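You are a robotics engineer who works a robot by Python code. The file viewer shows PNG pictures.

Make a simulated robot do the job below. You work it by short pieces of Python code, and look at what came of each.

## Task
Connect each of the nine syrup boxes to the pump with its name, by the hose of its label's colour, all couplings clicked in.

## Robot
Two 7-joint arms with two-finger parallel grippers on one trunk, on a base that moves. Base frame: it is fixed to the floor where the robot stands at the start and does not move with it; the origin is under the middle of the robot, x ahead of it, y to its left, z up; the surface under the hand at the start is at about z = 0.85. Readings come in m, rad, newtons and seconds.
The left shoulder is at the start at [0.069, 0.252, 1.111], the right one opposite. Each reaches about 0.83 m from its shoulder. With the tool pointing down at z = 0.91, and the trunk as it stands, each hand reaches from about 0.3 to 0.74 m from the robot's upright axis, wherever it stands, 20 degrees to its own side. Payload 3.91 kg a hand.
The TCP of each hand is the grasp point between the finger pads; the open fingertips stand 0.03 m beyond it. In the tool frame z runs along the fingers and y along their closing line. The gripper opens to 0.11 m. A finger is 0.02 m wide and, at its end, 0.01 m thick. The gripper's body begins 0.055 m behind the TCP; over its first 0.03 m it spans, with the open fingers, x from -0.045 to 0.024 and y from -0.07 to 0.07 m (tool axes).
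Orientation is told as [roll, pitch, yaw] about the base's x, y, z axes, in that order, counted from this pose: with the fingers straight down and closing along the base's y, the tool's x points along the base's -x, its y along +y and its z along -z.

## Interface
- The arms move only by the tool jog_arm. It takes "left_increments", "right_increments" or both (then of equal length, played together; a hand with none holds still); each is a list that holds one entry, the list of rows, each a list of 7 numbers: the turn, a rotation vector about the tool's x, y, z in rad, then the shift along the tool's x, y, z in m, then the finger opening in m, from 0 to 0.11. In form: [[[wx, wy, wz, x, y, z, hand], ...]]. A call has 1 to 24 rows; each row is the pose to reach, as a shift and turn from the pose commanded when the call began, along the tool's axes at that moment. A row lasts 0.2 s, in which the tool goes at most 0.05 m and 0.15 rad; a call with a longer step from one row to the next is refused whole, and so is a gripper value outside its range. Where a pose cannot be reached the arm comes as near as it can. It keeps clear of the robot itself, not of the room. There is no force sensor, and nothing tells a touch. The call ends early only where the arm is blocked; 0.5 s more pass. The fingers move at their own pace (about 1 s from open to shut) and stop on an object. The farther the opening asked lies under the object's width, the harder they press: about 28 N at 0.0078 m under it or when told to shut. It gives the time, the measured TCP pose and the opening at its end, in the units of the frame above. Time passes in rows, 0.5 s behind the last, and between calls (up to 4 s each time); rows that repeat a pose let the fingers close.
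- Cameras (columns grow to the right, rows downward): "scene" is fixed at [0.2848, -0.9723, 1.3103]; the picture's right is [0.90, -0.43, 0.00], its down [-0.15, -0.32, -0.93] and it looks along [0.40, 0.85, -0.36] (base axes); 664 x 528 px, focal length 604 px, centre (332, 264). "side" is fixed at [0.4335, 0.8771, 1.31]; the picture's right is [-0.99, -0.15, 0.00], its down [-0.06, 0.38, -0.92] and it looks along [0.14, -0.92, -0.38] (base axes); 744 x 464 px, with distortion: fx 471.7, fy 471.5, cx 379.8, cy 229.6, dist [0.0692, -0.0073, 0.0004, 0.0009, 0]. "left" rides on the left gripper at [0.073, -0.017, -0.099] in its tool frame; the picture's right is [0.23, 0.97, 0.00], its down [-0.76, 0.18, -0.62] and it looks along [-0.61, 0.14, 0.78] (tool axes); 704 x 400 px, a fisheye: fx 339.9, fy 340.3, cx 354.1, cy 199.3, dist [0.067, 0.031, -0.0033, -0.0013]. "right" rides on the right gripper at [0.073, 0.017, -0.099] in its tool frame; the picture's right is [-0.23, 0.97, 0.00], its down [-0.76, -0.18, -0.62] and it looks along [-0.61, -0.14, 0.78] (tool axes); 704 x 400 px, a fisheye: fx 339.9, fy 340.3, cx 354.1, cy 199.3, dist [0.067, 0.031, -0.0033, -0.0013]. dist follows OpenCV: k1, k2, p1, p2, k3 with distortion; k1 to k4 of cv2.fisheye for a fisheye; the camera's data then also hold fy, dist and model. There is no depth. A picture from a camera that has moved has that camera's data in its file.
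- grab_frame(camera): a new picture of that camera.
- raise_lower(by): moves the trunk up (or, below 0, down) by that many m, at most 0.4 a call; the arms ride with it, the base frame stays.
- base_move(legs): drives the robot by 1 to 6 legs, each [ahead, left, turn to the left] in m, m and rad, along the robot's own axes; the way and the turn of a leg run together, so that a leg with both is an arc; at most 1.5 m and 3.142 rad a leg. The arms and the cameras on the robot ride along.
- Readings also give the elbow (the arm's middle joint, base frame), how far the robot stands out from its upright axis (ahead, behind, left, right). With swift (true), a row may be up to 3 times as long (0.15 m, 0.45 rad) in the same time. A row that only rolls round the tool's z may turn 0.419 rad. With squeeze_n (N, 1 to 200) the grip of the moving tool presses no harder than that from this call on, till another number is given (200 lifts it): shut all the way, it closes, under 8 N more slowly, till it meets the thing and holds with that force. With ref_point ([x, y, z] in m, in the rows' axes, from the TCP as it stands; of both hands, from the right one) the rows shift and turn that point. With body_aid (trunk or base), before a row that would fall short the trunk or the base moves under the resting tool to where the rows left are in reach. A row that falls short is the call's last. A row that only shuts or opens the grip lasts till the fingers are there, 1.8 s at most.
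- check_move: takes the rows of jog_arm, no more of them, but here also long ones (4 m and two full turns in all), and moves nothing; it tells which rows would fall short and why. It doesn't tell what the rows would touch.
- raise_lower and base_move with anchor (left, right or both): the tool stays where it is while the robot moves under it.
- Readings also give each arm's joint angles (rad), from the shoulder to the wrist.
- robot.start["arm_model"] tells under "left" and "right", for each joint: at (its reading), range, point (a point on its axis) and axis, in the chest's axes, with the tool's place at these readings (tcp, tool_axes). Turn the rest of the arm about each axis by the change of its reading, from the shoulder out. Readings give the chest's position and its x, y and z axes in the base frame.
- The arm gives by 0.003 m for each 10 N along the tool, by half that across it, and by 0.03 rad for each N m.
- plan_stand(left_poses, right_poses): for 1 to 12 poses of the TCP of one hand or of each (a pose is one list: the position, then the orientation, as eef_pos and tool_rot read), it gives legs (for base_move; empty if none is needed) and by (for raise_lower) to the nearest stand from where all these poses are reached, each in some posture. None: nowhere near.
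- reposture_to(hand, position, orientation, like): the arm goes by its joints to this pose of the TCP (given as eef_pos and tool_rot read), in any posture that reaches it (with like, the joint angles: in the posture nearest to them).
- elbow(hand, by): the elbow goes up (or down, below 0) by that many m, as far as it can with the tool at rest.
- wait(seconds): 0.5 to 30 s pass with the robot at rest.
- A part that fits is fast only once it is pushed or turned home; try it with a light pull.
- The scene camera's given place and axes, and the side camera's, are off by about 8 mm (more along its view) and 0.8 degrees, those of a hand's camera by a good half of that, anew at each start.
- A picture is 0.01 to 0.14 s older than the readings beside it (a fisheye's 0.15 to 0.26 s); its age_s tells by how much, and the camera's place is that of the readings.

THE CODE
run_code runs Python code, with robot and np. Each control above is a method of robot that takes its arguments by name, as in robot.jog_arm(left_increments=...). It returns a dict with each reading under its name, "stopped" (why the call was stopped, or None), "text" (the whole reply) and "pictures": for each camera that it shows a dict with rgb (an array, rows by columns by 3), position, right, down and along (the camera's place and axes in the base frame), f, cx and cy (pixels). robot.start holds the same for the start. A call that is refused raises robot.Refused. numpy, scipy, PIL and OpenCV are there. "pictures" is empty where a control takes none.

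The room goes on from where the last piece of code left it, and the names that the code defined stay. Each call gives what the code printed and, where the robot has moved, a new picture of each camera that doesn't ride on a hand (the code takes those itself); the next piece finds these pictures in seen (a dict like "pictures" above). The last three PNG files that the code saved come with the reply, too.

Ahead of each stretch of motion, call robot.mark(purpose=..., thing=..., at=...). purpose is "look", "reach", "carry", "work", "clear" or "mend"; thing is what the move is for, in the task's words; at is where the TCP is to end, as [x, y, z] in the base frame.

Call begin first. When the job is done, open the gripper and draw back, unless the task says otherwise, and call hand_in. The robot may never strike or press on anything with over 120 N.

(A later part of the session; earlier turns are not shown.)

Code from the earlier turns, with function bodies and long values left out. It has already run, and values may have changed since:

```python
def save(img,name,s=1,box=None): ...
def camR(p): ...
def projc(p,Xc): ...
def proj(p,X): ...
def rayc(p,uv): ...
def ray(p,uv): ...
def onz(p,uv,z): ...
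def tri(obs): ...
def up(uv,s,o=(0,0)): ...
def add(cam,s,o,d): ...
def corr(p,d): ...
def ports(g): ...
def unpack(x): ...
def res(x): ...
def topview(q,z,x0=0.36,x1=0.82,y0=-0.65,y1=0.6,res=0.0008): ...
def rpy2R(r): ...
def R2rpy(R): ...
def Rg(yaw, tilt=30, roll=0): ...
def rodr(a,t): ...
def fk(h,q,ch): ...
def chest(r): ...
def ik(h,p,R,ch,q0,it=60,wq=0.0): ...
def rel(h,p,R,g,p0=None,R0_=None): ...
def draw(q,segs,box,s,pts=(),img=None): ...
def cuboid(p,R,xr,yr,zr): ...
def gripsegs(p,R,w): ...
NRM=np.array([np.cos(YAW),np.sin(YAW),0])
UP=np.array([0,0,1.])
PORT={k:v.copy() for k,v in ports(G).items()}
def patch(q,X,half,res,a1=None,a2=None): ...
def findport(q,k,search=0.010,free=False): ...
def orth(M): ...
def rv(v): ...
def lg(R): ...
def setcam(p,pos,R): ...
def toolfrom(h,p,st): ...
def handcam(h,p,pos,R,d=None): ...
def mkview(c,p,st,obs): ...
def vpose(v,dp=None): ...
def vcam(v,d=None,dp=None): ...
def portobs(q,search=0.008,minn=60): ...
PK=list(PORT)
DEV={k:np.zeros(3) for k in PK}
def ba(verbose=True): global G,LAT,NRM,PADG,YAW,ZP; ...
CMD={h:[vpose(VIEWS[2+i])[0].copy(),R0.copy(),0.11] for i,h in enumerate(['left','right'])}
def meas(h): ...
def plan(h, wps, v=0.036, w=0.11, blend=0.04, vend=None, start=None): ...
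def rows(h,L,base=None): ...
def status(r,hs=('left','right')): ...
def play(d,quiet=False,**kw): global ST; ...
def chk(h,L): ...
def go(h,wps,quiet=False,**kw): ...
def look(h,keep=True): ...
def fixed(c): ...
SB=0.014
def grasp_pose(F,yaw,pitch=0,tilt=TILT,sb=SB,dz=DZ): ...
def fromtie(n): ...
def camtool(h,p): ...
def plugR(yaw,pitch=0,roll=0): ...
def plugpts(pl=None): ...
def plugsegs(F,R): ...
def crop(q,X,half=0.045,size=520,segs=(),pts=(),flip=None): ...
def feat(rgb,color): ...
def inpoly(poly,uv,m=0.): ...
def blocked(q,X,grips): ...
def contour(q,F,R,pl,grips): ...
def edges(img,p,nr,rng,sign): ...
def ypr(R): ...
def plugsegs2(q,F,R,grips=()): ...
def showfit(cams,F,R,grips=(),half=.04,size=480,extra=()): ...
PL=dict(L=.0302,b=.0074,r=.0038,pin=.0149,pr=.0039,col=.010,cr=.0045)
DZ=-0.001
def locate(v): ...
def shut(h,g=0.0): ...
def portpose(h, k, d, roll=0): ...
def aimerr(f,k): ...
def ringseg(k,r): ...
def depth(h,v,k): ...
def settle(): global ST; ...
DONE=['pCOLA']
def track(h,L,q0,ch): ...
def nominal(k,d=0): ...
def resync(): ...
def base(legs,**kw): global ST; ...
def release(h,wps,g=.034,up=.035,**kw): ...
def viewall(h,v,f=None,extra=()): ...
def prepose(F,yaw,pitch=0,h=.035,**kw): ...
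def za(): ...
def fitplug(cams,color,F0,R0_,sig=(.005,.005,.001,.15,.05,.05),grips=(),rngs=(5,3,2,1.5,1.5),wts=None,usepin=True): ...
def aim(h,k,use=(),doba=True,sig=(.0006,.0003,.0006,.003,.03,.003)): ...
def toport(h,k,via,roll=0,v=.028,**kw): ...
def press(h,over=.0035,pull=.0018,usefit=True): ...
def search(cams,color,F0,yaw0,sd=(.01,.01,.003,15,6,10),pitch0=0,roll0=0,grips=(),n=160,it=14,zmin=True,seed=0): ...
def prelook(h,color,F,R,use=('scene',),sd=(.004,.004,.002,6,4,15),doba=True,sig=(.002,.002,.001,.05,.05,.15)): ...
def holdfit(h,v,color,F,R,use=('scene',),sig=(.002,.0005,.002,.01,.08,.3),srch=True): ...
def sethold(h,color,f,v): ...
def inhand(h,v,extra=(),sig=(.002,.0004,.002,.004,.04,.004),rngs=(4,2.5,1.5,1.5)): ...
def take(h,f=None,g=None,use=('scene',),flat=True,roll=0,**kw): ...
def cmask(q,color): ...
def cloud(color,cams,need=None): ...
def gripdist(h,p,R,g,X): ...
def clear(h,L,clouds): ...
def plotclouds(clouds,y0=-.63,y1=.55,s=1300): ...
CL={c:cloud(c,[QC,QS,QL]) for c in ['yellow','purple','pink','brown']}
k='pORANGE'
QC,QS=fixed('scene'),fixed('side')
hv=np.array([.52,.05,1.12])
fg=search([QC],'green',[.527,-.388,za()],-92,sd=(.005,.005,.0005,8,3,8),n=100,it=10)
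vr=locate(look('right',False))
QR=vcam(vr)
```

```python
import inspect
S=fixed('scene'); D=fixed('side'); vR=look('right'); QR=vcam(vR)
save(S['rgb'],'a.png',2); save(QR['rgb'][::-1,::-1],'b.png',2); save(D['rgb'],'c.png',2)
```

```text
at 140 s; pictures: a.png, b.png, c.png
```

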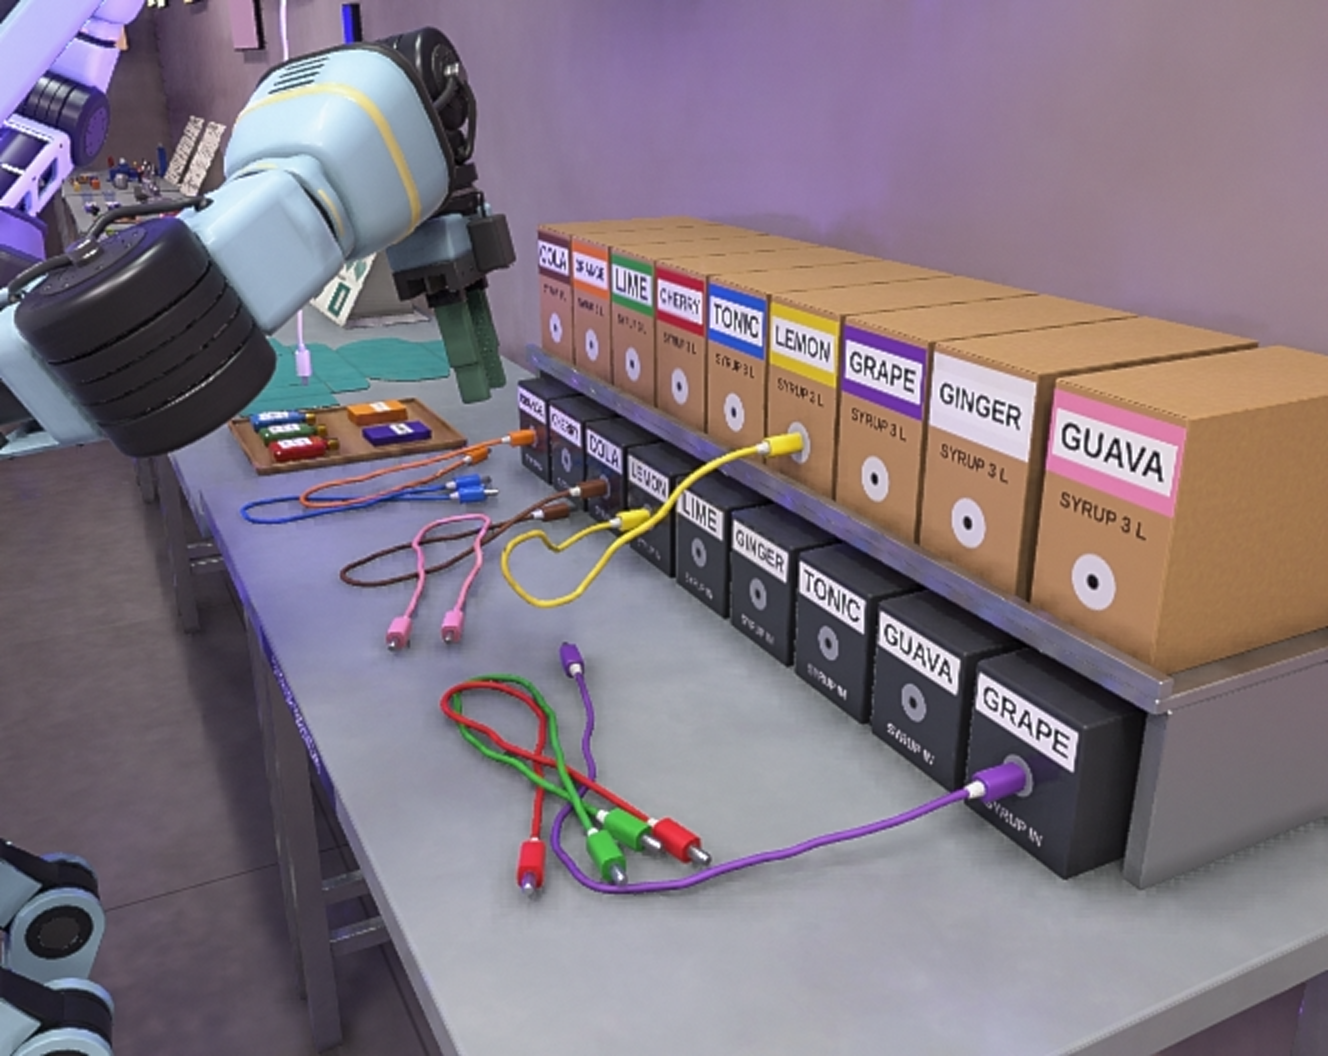

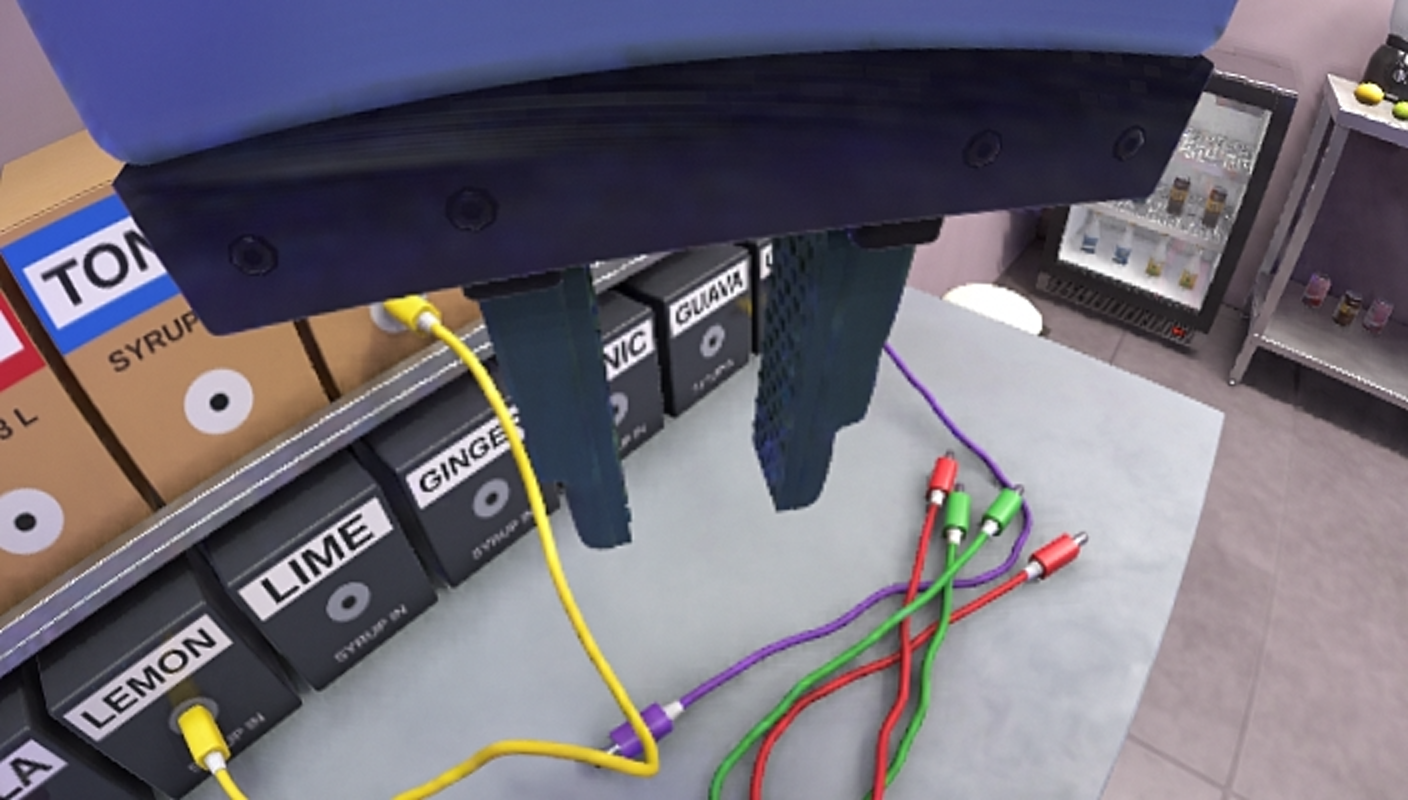

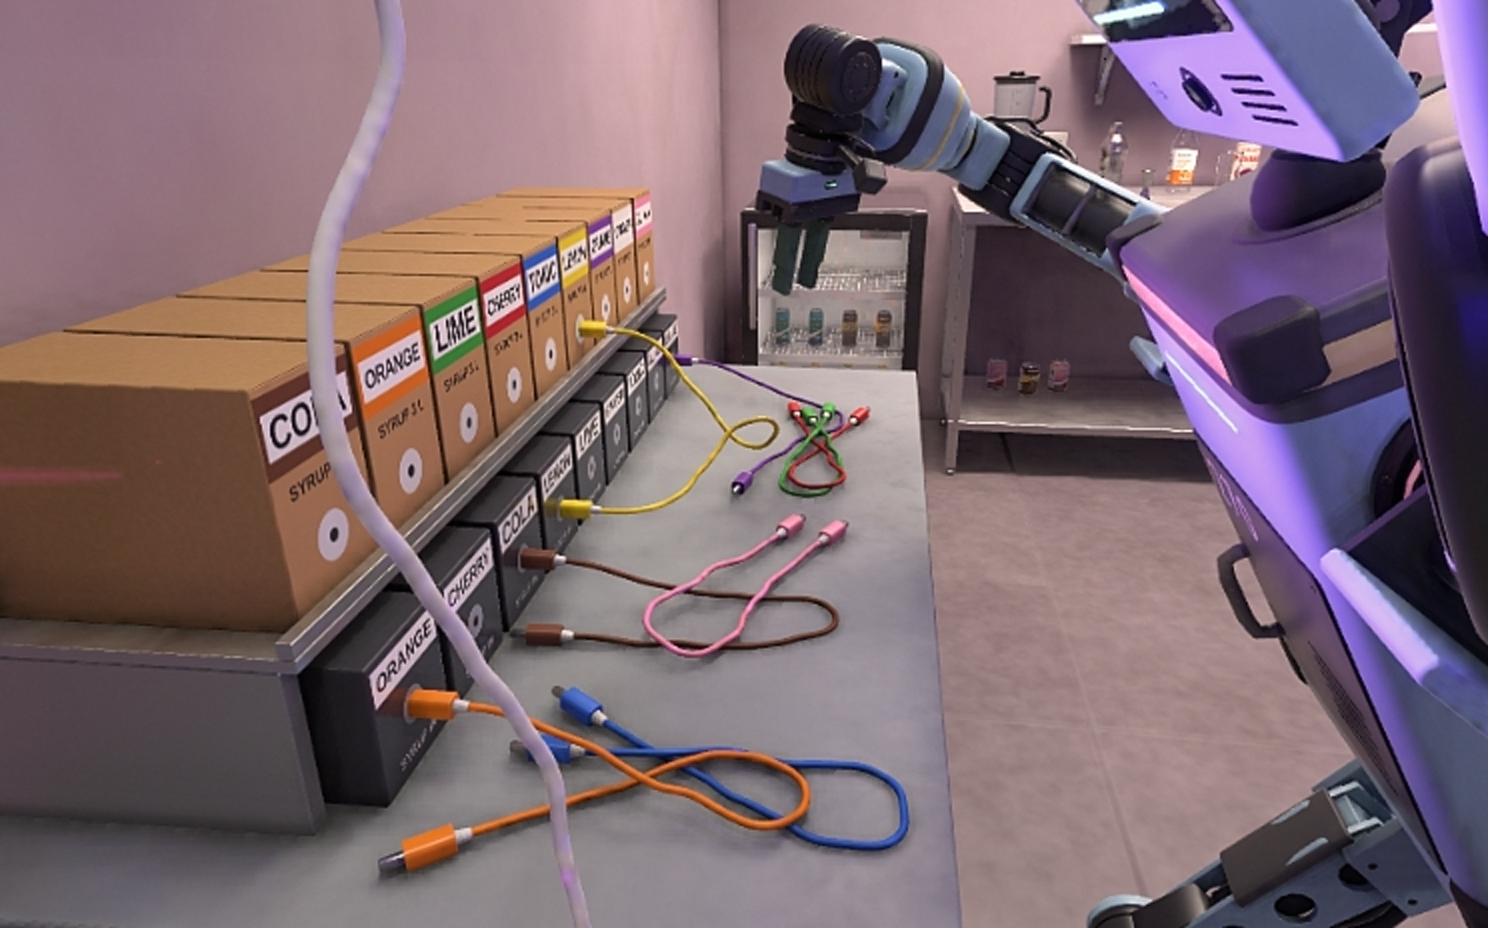

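```python
locate(vR); QR=vcam(vR)
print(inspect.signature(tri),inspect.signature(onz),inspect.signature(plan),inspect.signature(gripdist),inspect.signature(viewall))
fl=lambda u,v:(703.5-u/2+.25-0.5+0.25,399.5-v/2)
G={}
for nm,c,F0,y0 in [('Ga','green',(0.523,-0.412),-92),('Gb','green',(0.556,-0.387),-70),('Rb','red',(0.577,-0.415),-73),('Ra','red',(0.473,-0.40),-113)]:
    f0=search([S,QR],c,[*F0,za()+.001],y0,sd=(.004,.004,.0015,6,3,5),n=100,it=10)
    f=fitplug([S,QR],c,f0['F'],f0['R'],sig=(.002,.002,.001,.05,.05,.15),rngs=(3,2,1.5,1.5))
    G[nm]=f; print(nm,f0['F'],ypr(f0['R']),'%.2f'%f0['score'],'|',f['F'],ypr(f['R']),f['med'])
save(np.hstack([showfit([S,QR],G[k]['F'],G[k]['R'],size=350,half=.05) for k in ['Ga','Gb']]),'a.png')
save(np.hstack([topview(S,.856,x0=.42,x1=.68,y0=-.5,y1=-.05,res=.0006),topview(QR,.856,x0=.42,x1=.68,y0=-.5,y1=-.05,res=.0006)]),'b.png')
```

```text
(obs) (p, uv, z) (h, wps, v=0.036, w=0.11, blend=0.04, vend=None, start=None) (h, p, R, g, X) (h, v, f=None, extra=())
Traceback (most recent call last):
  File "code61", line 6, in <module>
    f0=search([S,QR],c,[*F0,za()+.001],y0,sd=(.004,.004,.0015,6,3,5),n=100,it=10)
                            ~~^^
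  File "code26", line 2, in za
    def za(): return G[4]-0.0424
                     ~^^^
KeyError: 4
at 140 s; pictures: none, as the robot has not moved
```

```python
from scipy.optimize import least_squares as _ls
def _r(g):
    Dd=ports(g); return np.concatenate([Dd[k]+DEV[k]-PORT[k] for k in PK])
_s=_ls(_r,np.array([.76,0,.016,.106,.9,.035,1.03,0.]),xtol=1e-14,ftol=1e-14); G=_s.x; print(G.tolist(),np.abs(_s.fun).max(),za())
PG={}
for nm,c,F0,y0 in [('Ga','green',(0.523,-0.412),-92),('Gb','green',(0.556,-0.387),-70),('Rb','red',(0.577,-0.415),-73),('Ra','red',(0.473,-0.40),-113)]:
    f0=search([S,QR],c,[*F0,za()+.001],y0,sd=(.004,.004,.0015,6,3,5),n=100,it=10)
    f=fitplug([S,QR],c,f0['F'],f0['R'],sig=(.002,.002,.001,.05,.05,.15),rngs=(3,2,1.5,1.5))
    PG[nm]=f; print(nm,f0['F'],ypr(f0['R']),'%.2f'%f0['score'],'|',f['F'],ypr(f['R']),f['med'])
save(np.hstack([showfit([S,QR],PG[k]['F'],PG[k]['R'],size=350,half=.05) for k in ['Ga','Gb']]),'a.png')
save(np.hstack([topview(S,.856,x0=.42,x1=.68,y0=-.5,y1=-.05,res=.0006),topview(QR,.856,x0=.42,x1=.68,y0=-.5,y1=-.05,res=.0006)]),'b.png')
```

```text
[0.7622301418613381, -0.057601681685523515, 0.016650038312273553, 0.1061316910813398, 0.9004639685747273, 0.03480512641358659, 1.0305911210771421, -8.650425255299417e-05] 1.9156898289907076e-13 0.8580639685747273
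Ga [ 0.5227 -0.407   0.8597] [-92.9  -1.5   3.7] 0.40 | [ 0.5225 -0.4072  0.8592] [-92.9  -1.2   5.8] 0.13304062674982503
Gb [ 0.5523 -0.3855  0.8582] [-69.4  -0.3  -3.7] 0.48 | [ 0.5524 -0.3848  0.8586] [-68.9  -1.4  -0.4] 0.27342340206870247
Rb [ 0.5746 -0.4097  0.8586] [-75.7   0.    1.8] 0.54 | [ 0.5745 -0.4094  0.8584] [-75.5   0.4   3.8] 0.15992361763997298
Ra [ 0.4729 -0.3929  0.8598] [-112.     2.5   -0.4] 0.33 | [ 0.4723 -0.3927  0.8602] [-113.7    4.1   -0.7] 0.17262086239816096
at 140 s; pictures: a.png, b.png
```

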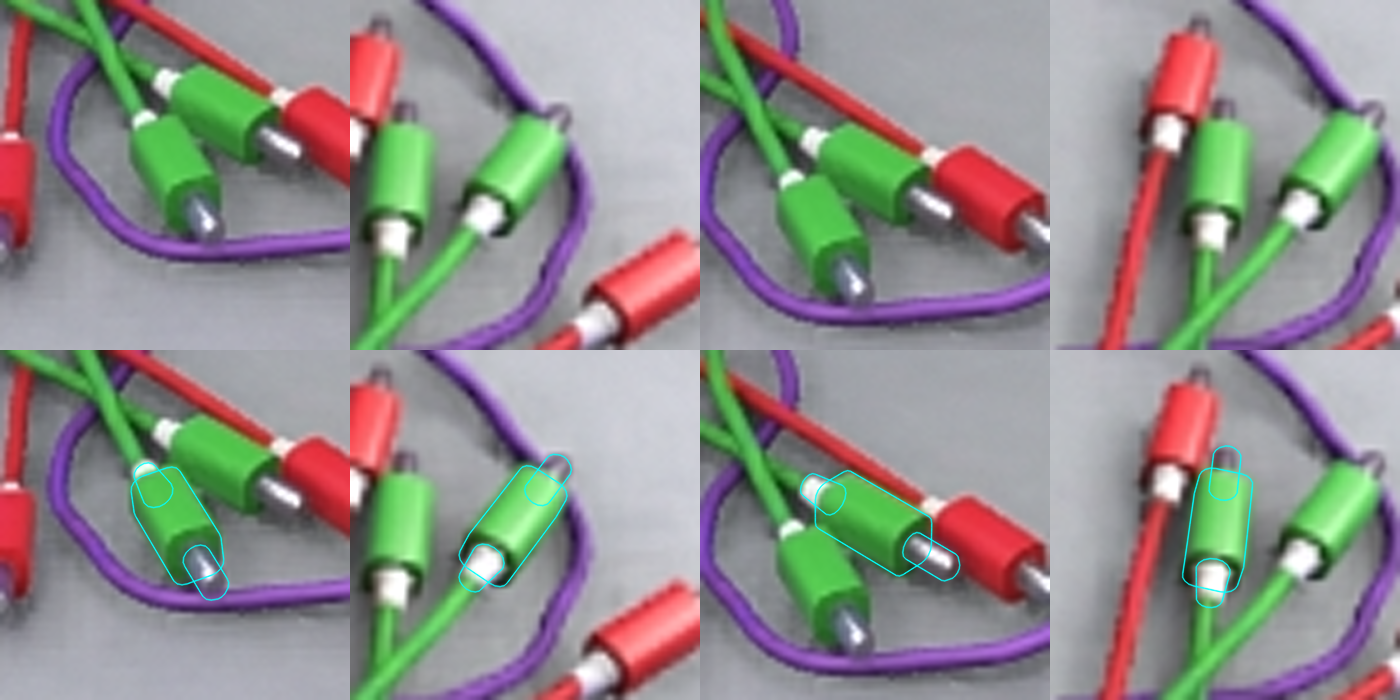

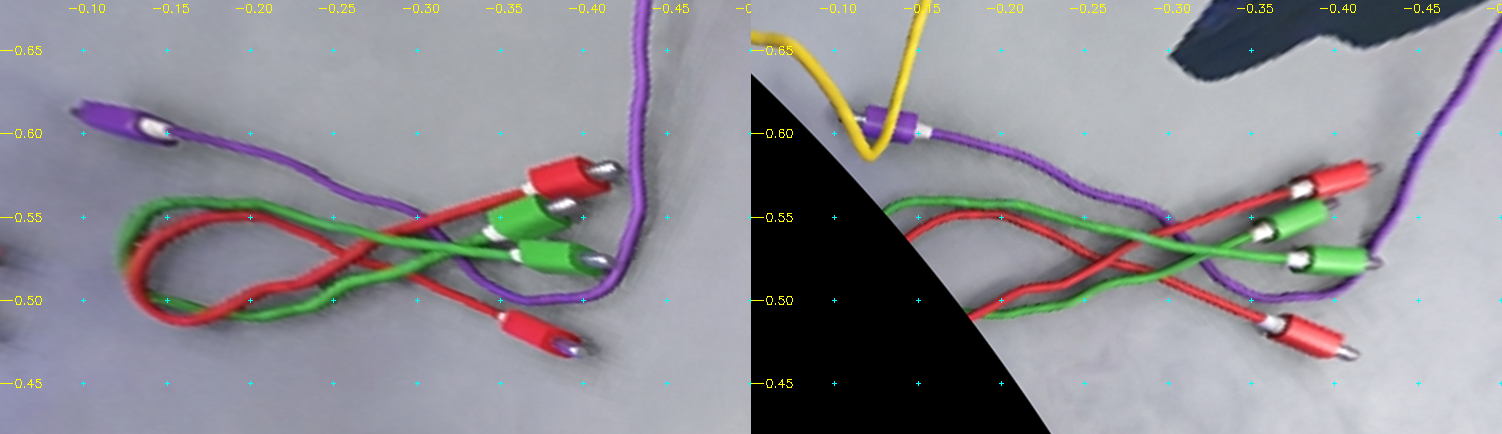

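```python
print(PL,SB,DZ)
f=PG['Ga']; pp,Rp=prepose(f['F'],-92.9,0,dz=-.001)
robot.mark(purpose='reach',thing='green hose coupling',at=pp.tolist())
L=plan('right',[(pp+[0,.03,.07],Rp,.021),(pp,Rp,.021)],v=.034)
print(chk('right',L)[:200]); clear('right',L,{'yellow':CL['yellow']})
play({'right':L})
f=prelook('right','green',f['F'],f['R'],use=('scene',),sd=(.002,.002,.001,3,3,5))
```

```text
{'L': 0.0302, 'b': 0.0074, 'r': 0.0038, 'pin': 0.0149, 'pr': 0.0039, 'col': 0.01, 'cr': 0.0045} 0.014 -0.001
every row is in reach
yellow {'finger': (121, 2), 'body': (119, 13), 'wrist': (142, 13), 'cam': (99, 13)} of 14
right at [ 0.5263 -0.363   0.9216] rot [ -0.1 -30.1 -92.6] err mm [1.8 5.2 2.4] deg [-0.14  0.06  0.22] grip 0.0217 elbow [ 0.24 -0.36  1.12] q [ 2.18  1.32 -1.79  1.71  1.11 -1.68  2.01]
ports [] dp [0. 0. 0. 0. 0. 0.] act-cmd [1.2 5.  1.6]
search [ 0.5216 -0.4072  0.8602] [-93.6  -1.4   6.2] 0.26
plug [ 0.5207 -0.4055  0.8604] [-93.7   0.3   1.4] sd [ 0.4  0.2  0.3  7.4 12.6 43.8] med 0.27 za 0.8581
at 144 s; pictures: scene, side, a.png, b.png
```

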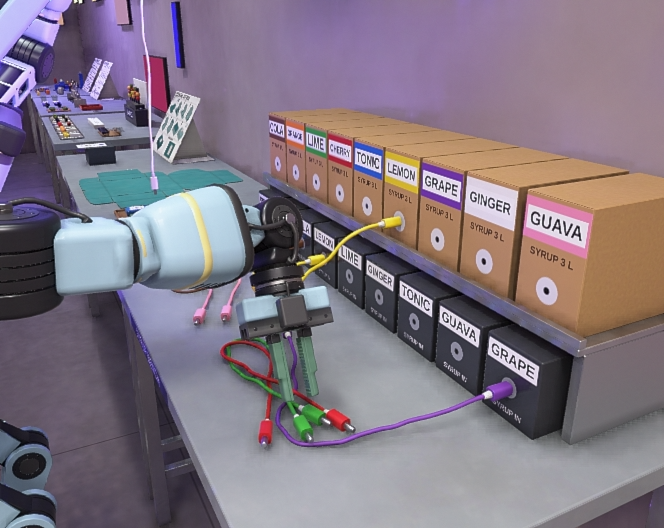

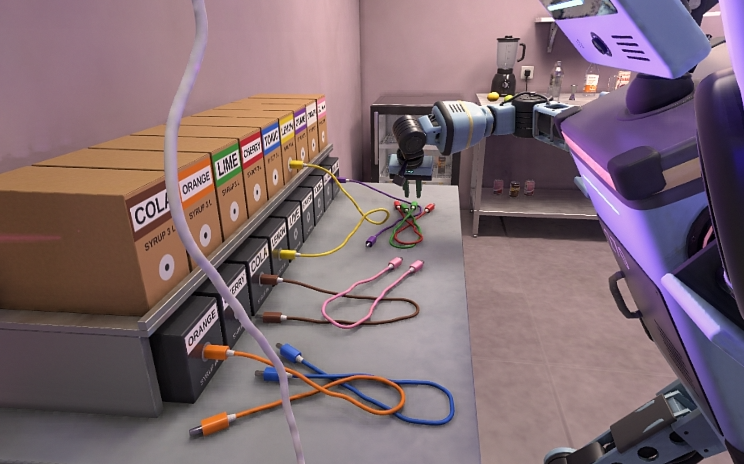

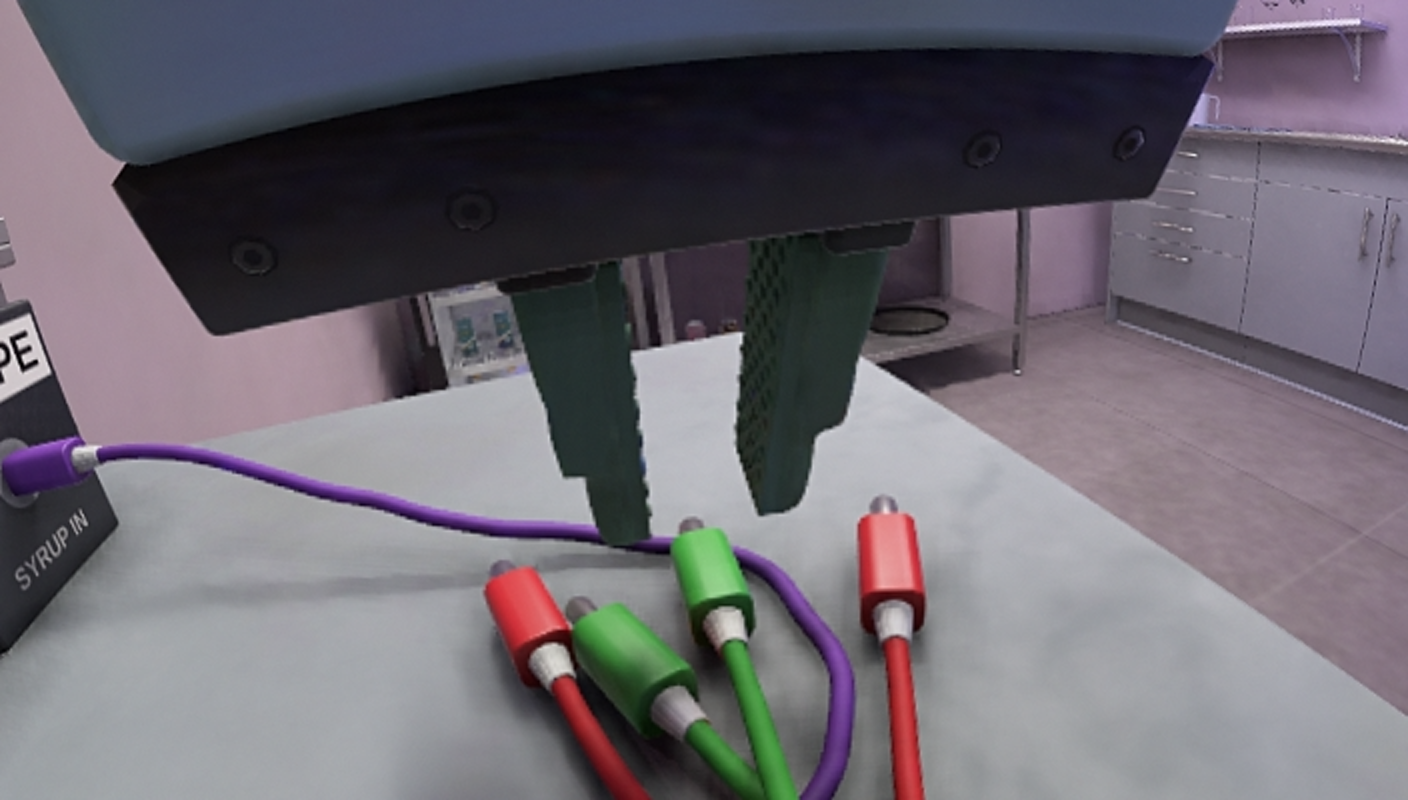

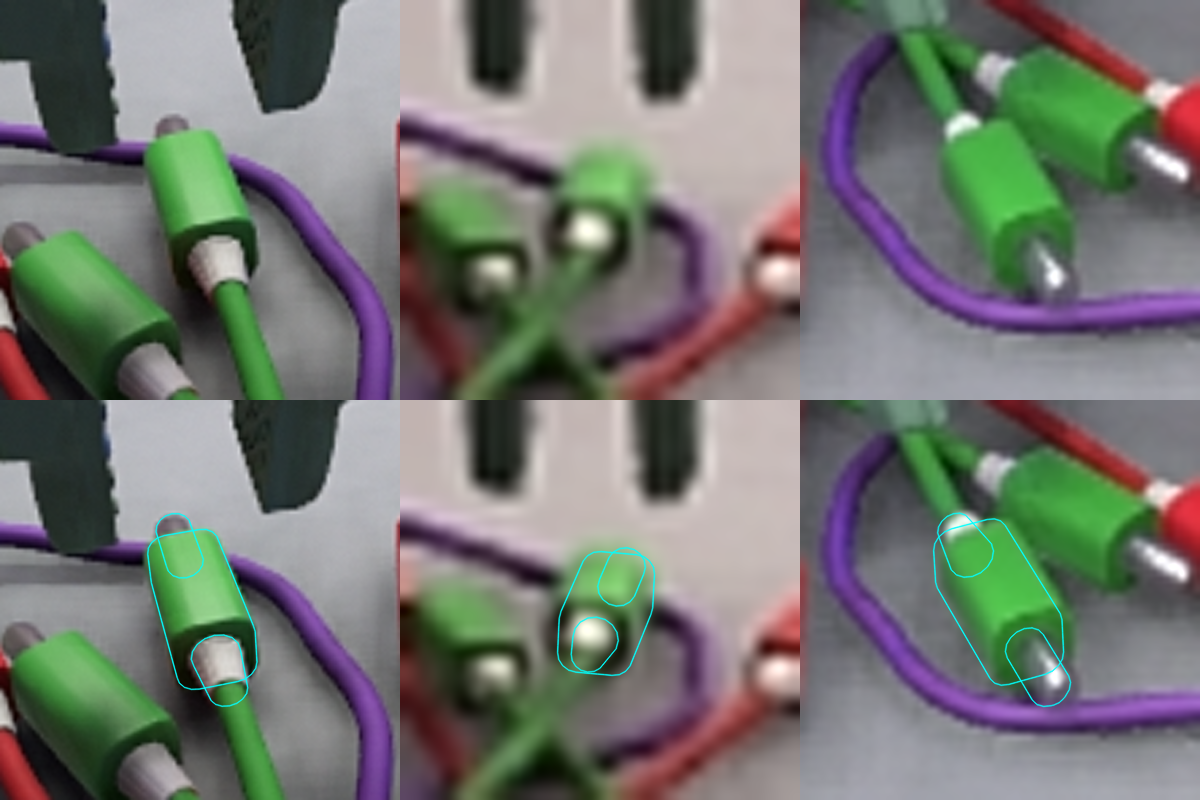

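```python
pg,_=grasp_pose(f['F'],ypr(f['R'])[0],0,dz=-.0015)
robot.mark(purpose='reach',thing='green hose coupling',at=pg.tolist())
v=take('right',flat=False,dz=-.0015)
```

```text
right at [ 0.5227 -0.3783  0.886 ] rot [ -0.1 -30.1 -93.7] err mm [1.3 3.3 2.7] deg [-0.07  0.1  -0.09] grip 0.015 elbow [ 0.24 -0.36  1.11] q [ 2.11  1.32 -1.81  1.66  1.08 -1.59  2.02]
tcp-aim [ 1.1 -2.1  0.4] []
plug [ 0.5219 -0.4052  0.8607] [-93.7  -0.4   0.1] shift [ -0.4   0.    0.3   1.9 -12.    3. ] med 0.22
hold [-10.7   0.   34.6] tilt 30.4 roll 0
at 147 s; pictures: scene, side, a.png, b.png
```

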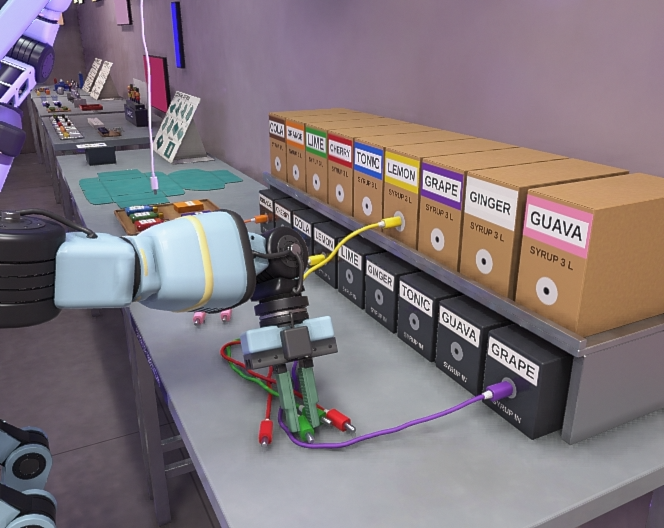

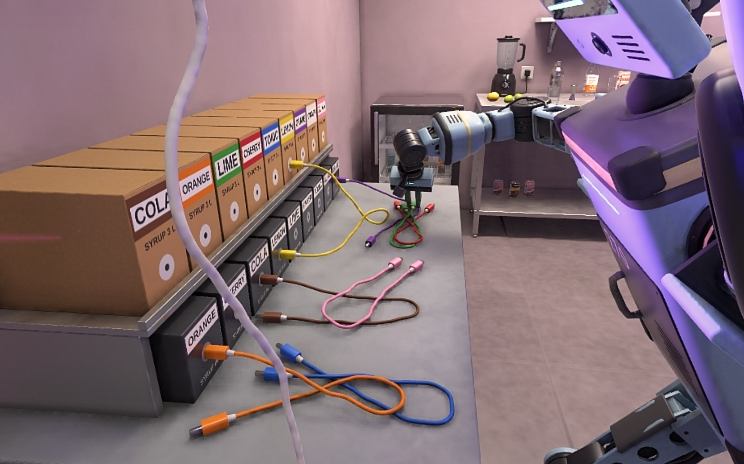

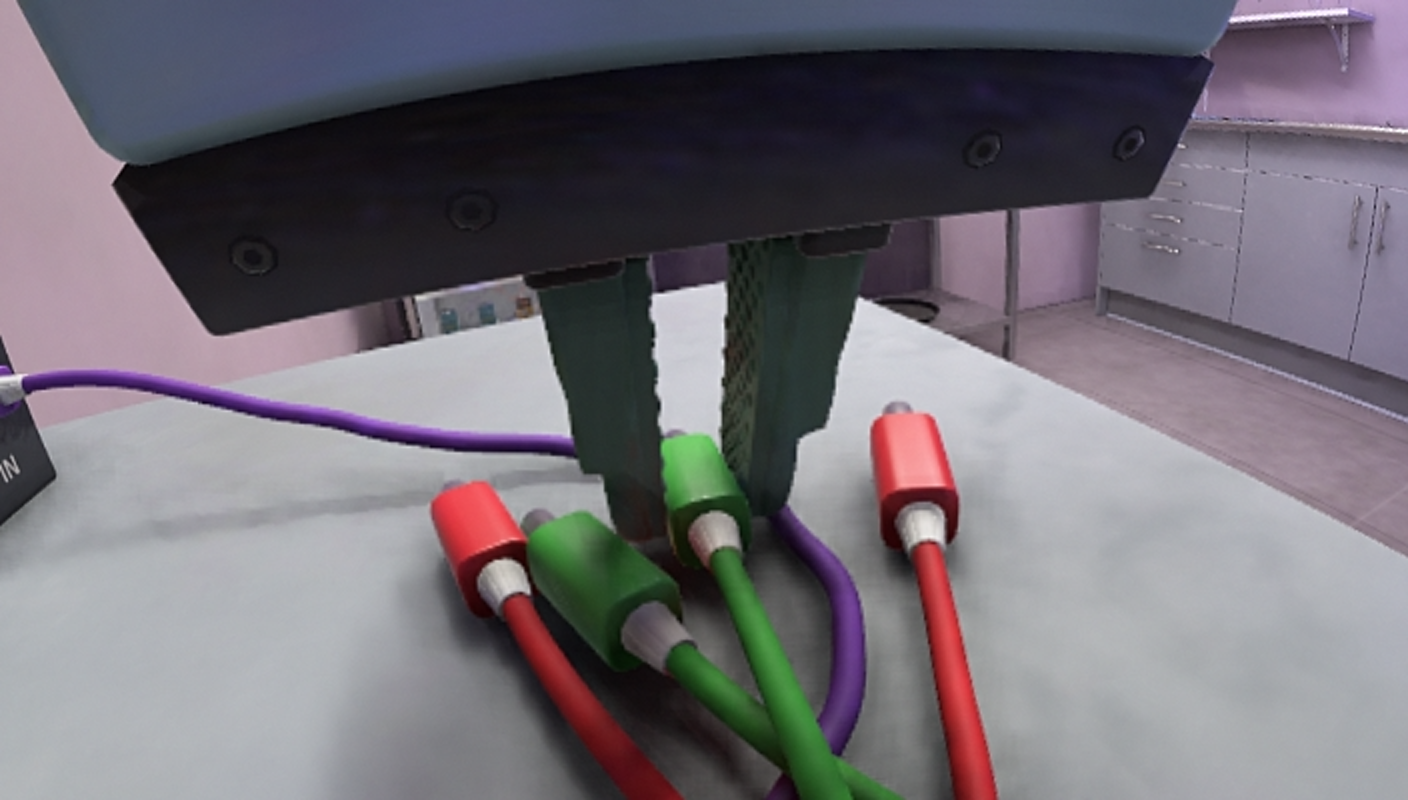

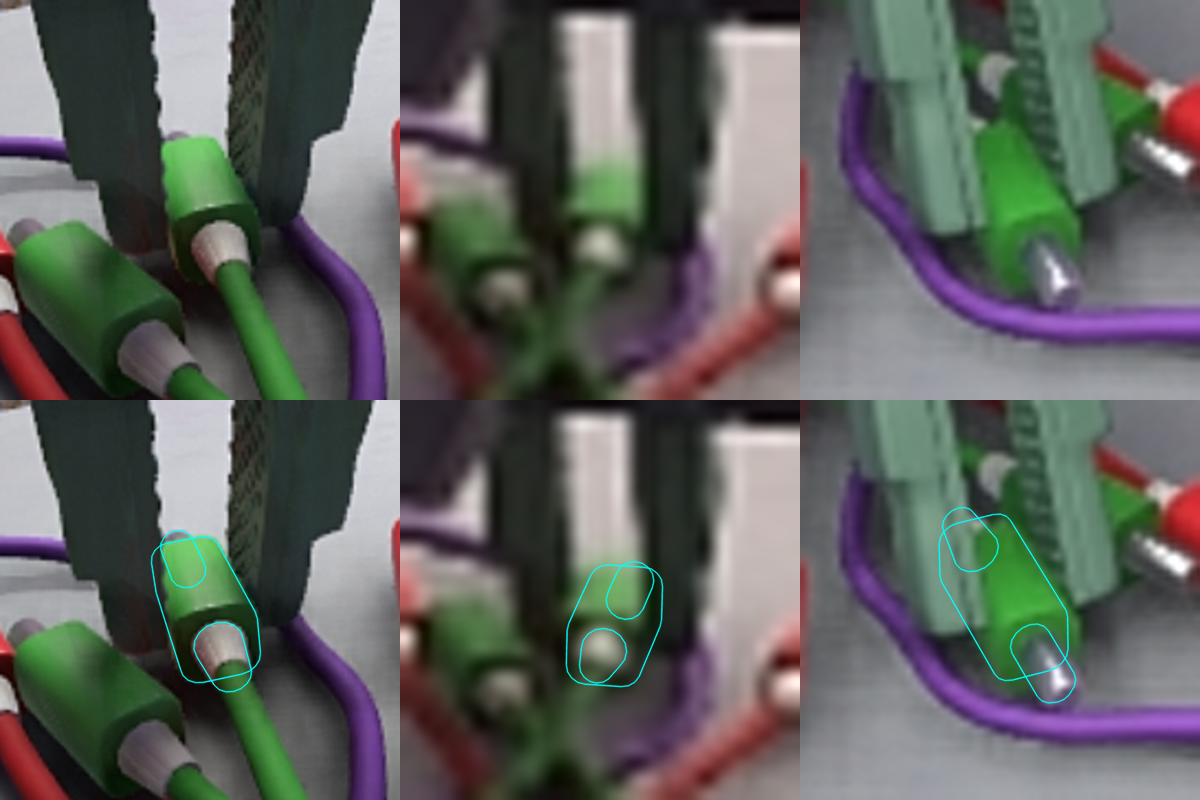

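```python
CL['yellow']=cloud('yellow',[S,D]); print(len(CL['yellow']))
pp,Rp=portpose('right','pLIME',.027)
robot.mark(purpose='carry',thing='green hose coupling to the LIME pump',at=pp.tolist())
p0=CMD['right'][0]
via=[(p0+[0,0,.05],None,0),(np.array([.56,-.37,1.06]),Rg(-70),0),(np.array([.62,-.24,1.15]),Rg(-25),0),(np.array([.665,-.09,1.09]),Rg(0),0),(pp+[-.022,0,.075],Rp,0)]
L=plan('right',via+[(pp-NRM*.02+UP*.004,Rp,0),(pp,Rp,0)],v=.028); print(chk('right',L[:24])[:100],len(L)); clear('right',L,{'yellow':CL['yellow']})
go('right',via[:4],v=.028)
v=look('right',False); save(vcam(v)['rgb'][::-1,::-1],'a.png',2); save(fixed('scene')['rgb'],'b.png',2)
```

```text
1602
every row is in reach 28
yellow {'finger': (39, 26), 'body': (0, 26), 'wrist': (35, 27), 'cam': (17, 27)} of 28
right at [ 0.6669 -0.0868  1.0901] rot [ -0.5 -30.    0.2] err mm [1.9 3.2 0.1] deg [-0.45 -0.02 -0.03] grip 0.0149 elbow [ 0.35 -0.29  1.18] q [ 2.39  0.9  -1.58  1.7   1.42 -1.42  0.8 ]
at 152 s; pictures: scene, side, a.png, b.png
```

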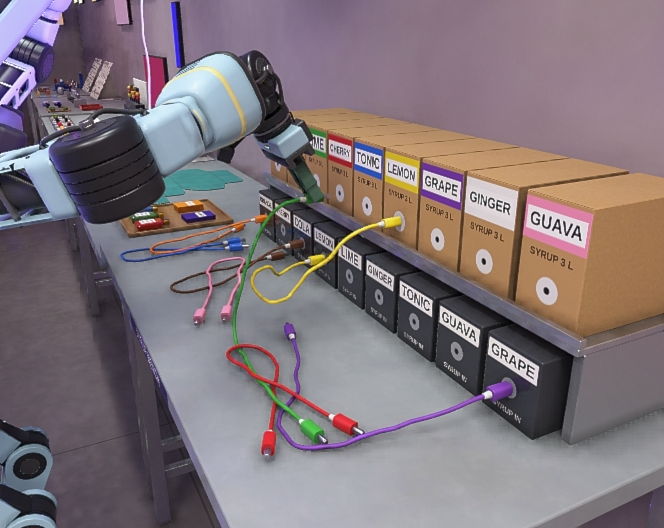

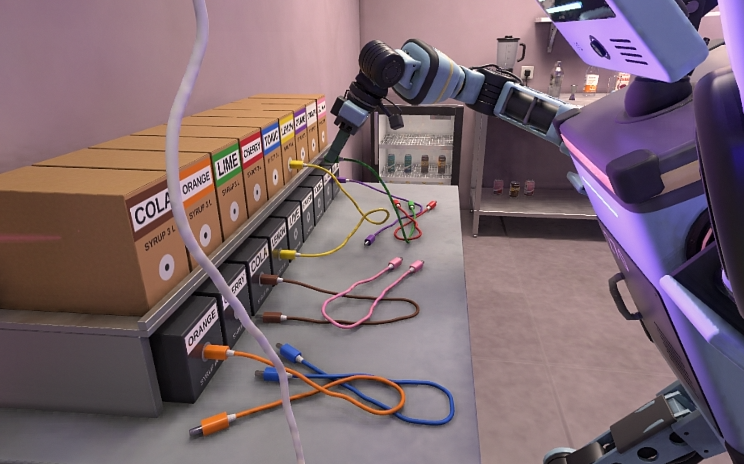

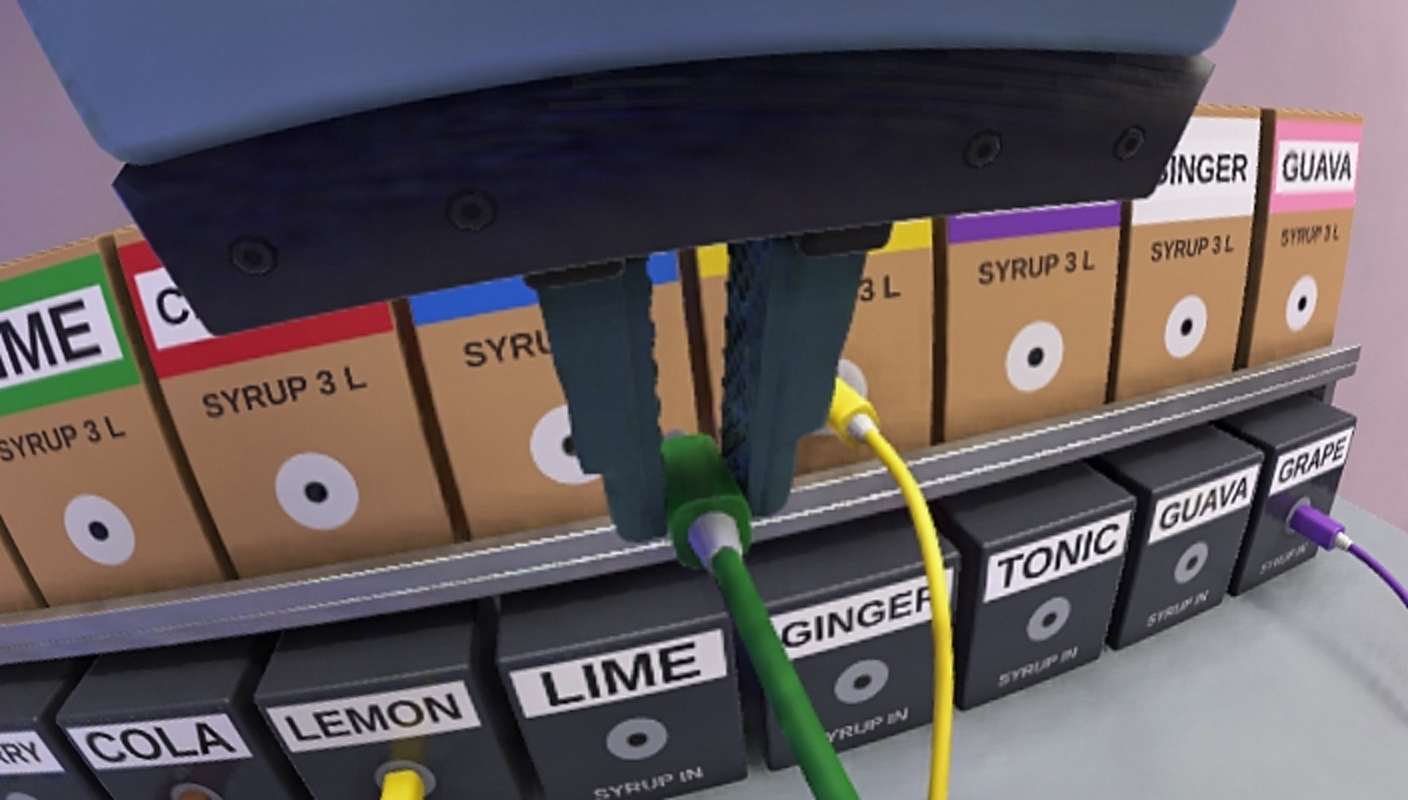

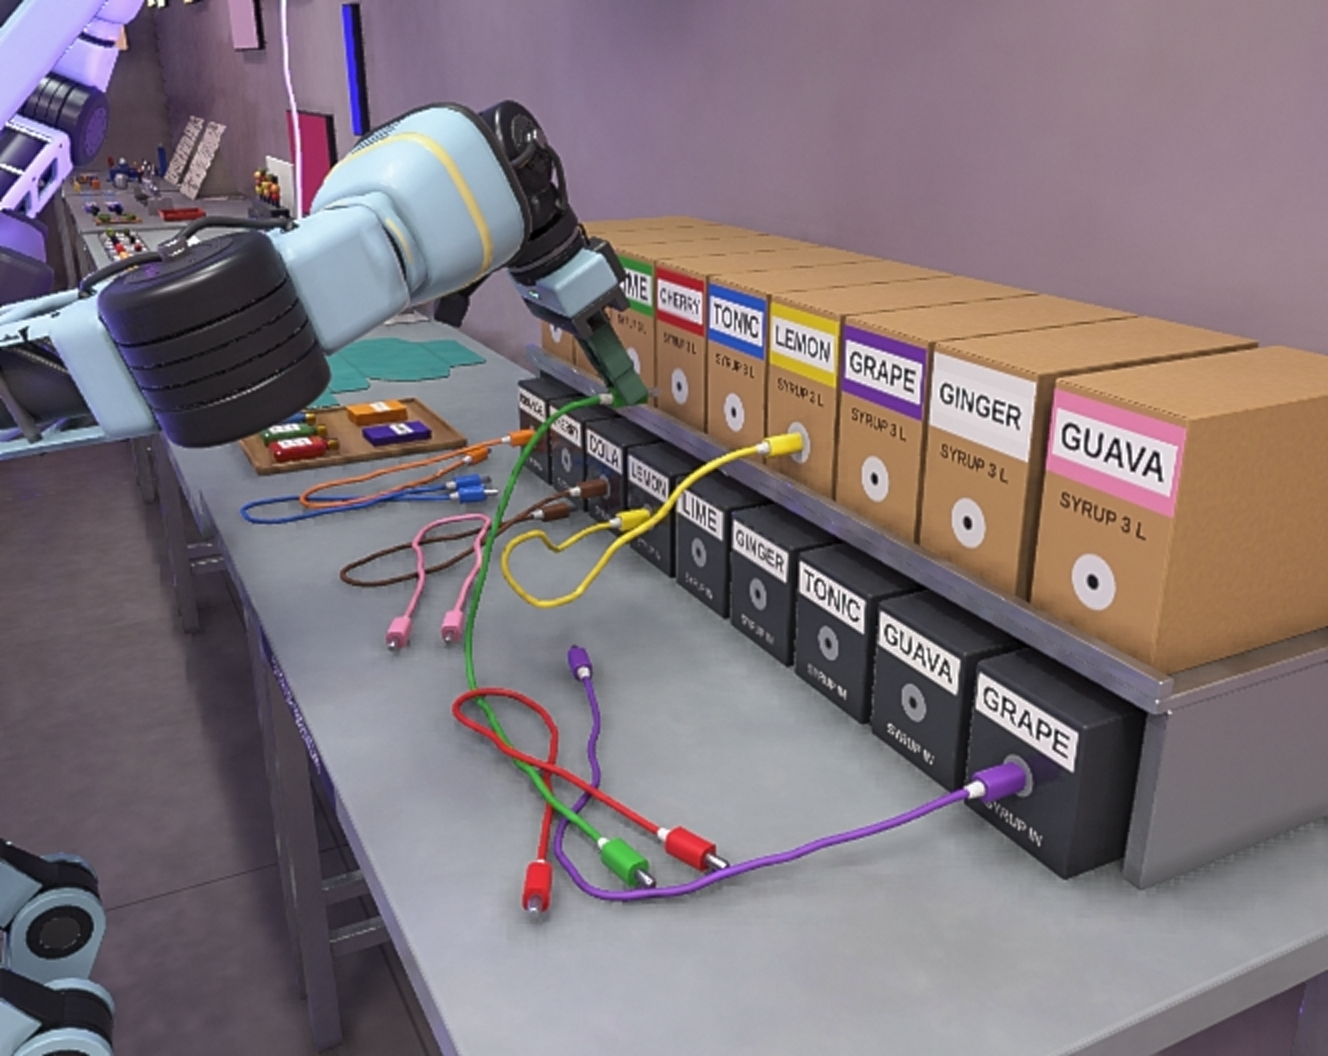

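```python
toport('right','pLIME',[(pp+[-.024,-.005,.07],Rp,0)],v=.024)
f=aim('right','pLIME',use=('scene',),sig=(.0012,.0004,.0012,.005,.05,.003))
```

```text
right at [ 0.7089 -0.0554  0.9256] rot [  0.2 -30.3   0.7] err mm [1.6 3.1 0.7] deg [ 0.15  0.15 -0.12] grip 0.0149 elbow [ 0.38 -0.26  1.12] q [ 2.12  0.8  -1.7   1.61  1.19 -1.12  0.91]
ports ['pGINGER', 'pTONIC', 'pGUAVA'] dp [ 0.1  0.1  0.2 -0.1 -0.   0. ] act-cmd [ 1.3  3.3 -0. ]
aim by hold [-12.    3.4  -0.1] by fit [-12.1   3.4   0. ] [0.9 0.  0.1] shift [-0.1 -0.   0.1 -0.7  3.4  0.1] bias [ 0.3  0.6  0.1 -0. ] med 0.19
at 154 s; pictures: scene, side, a.png, b.png
```

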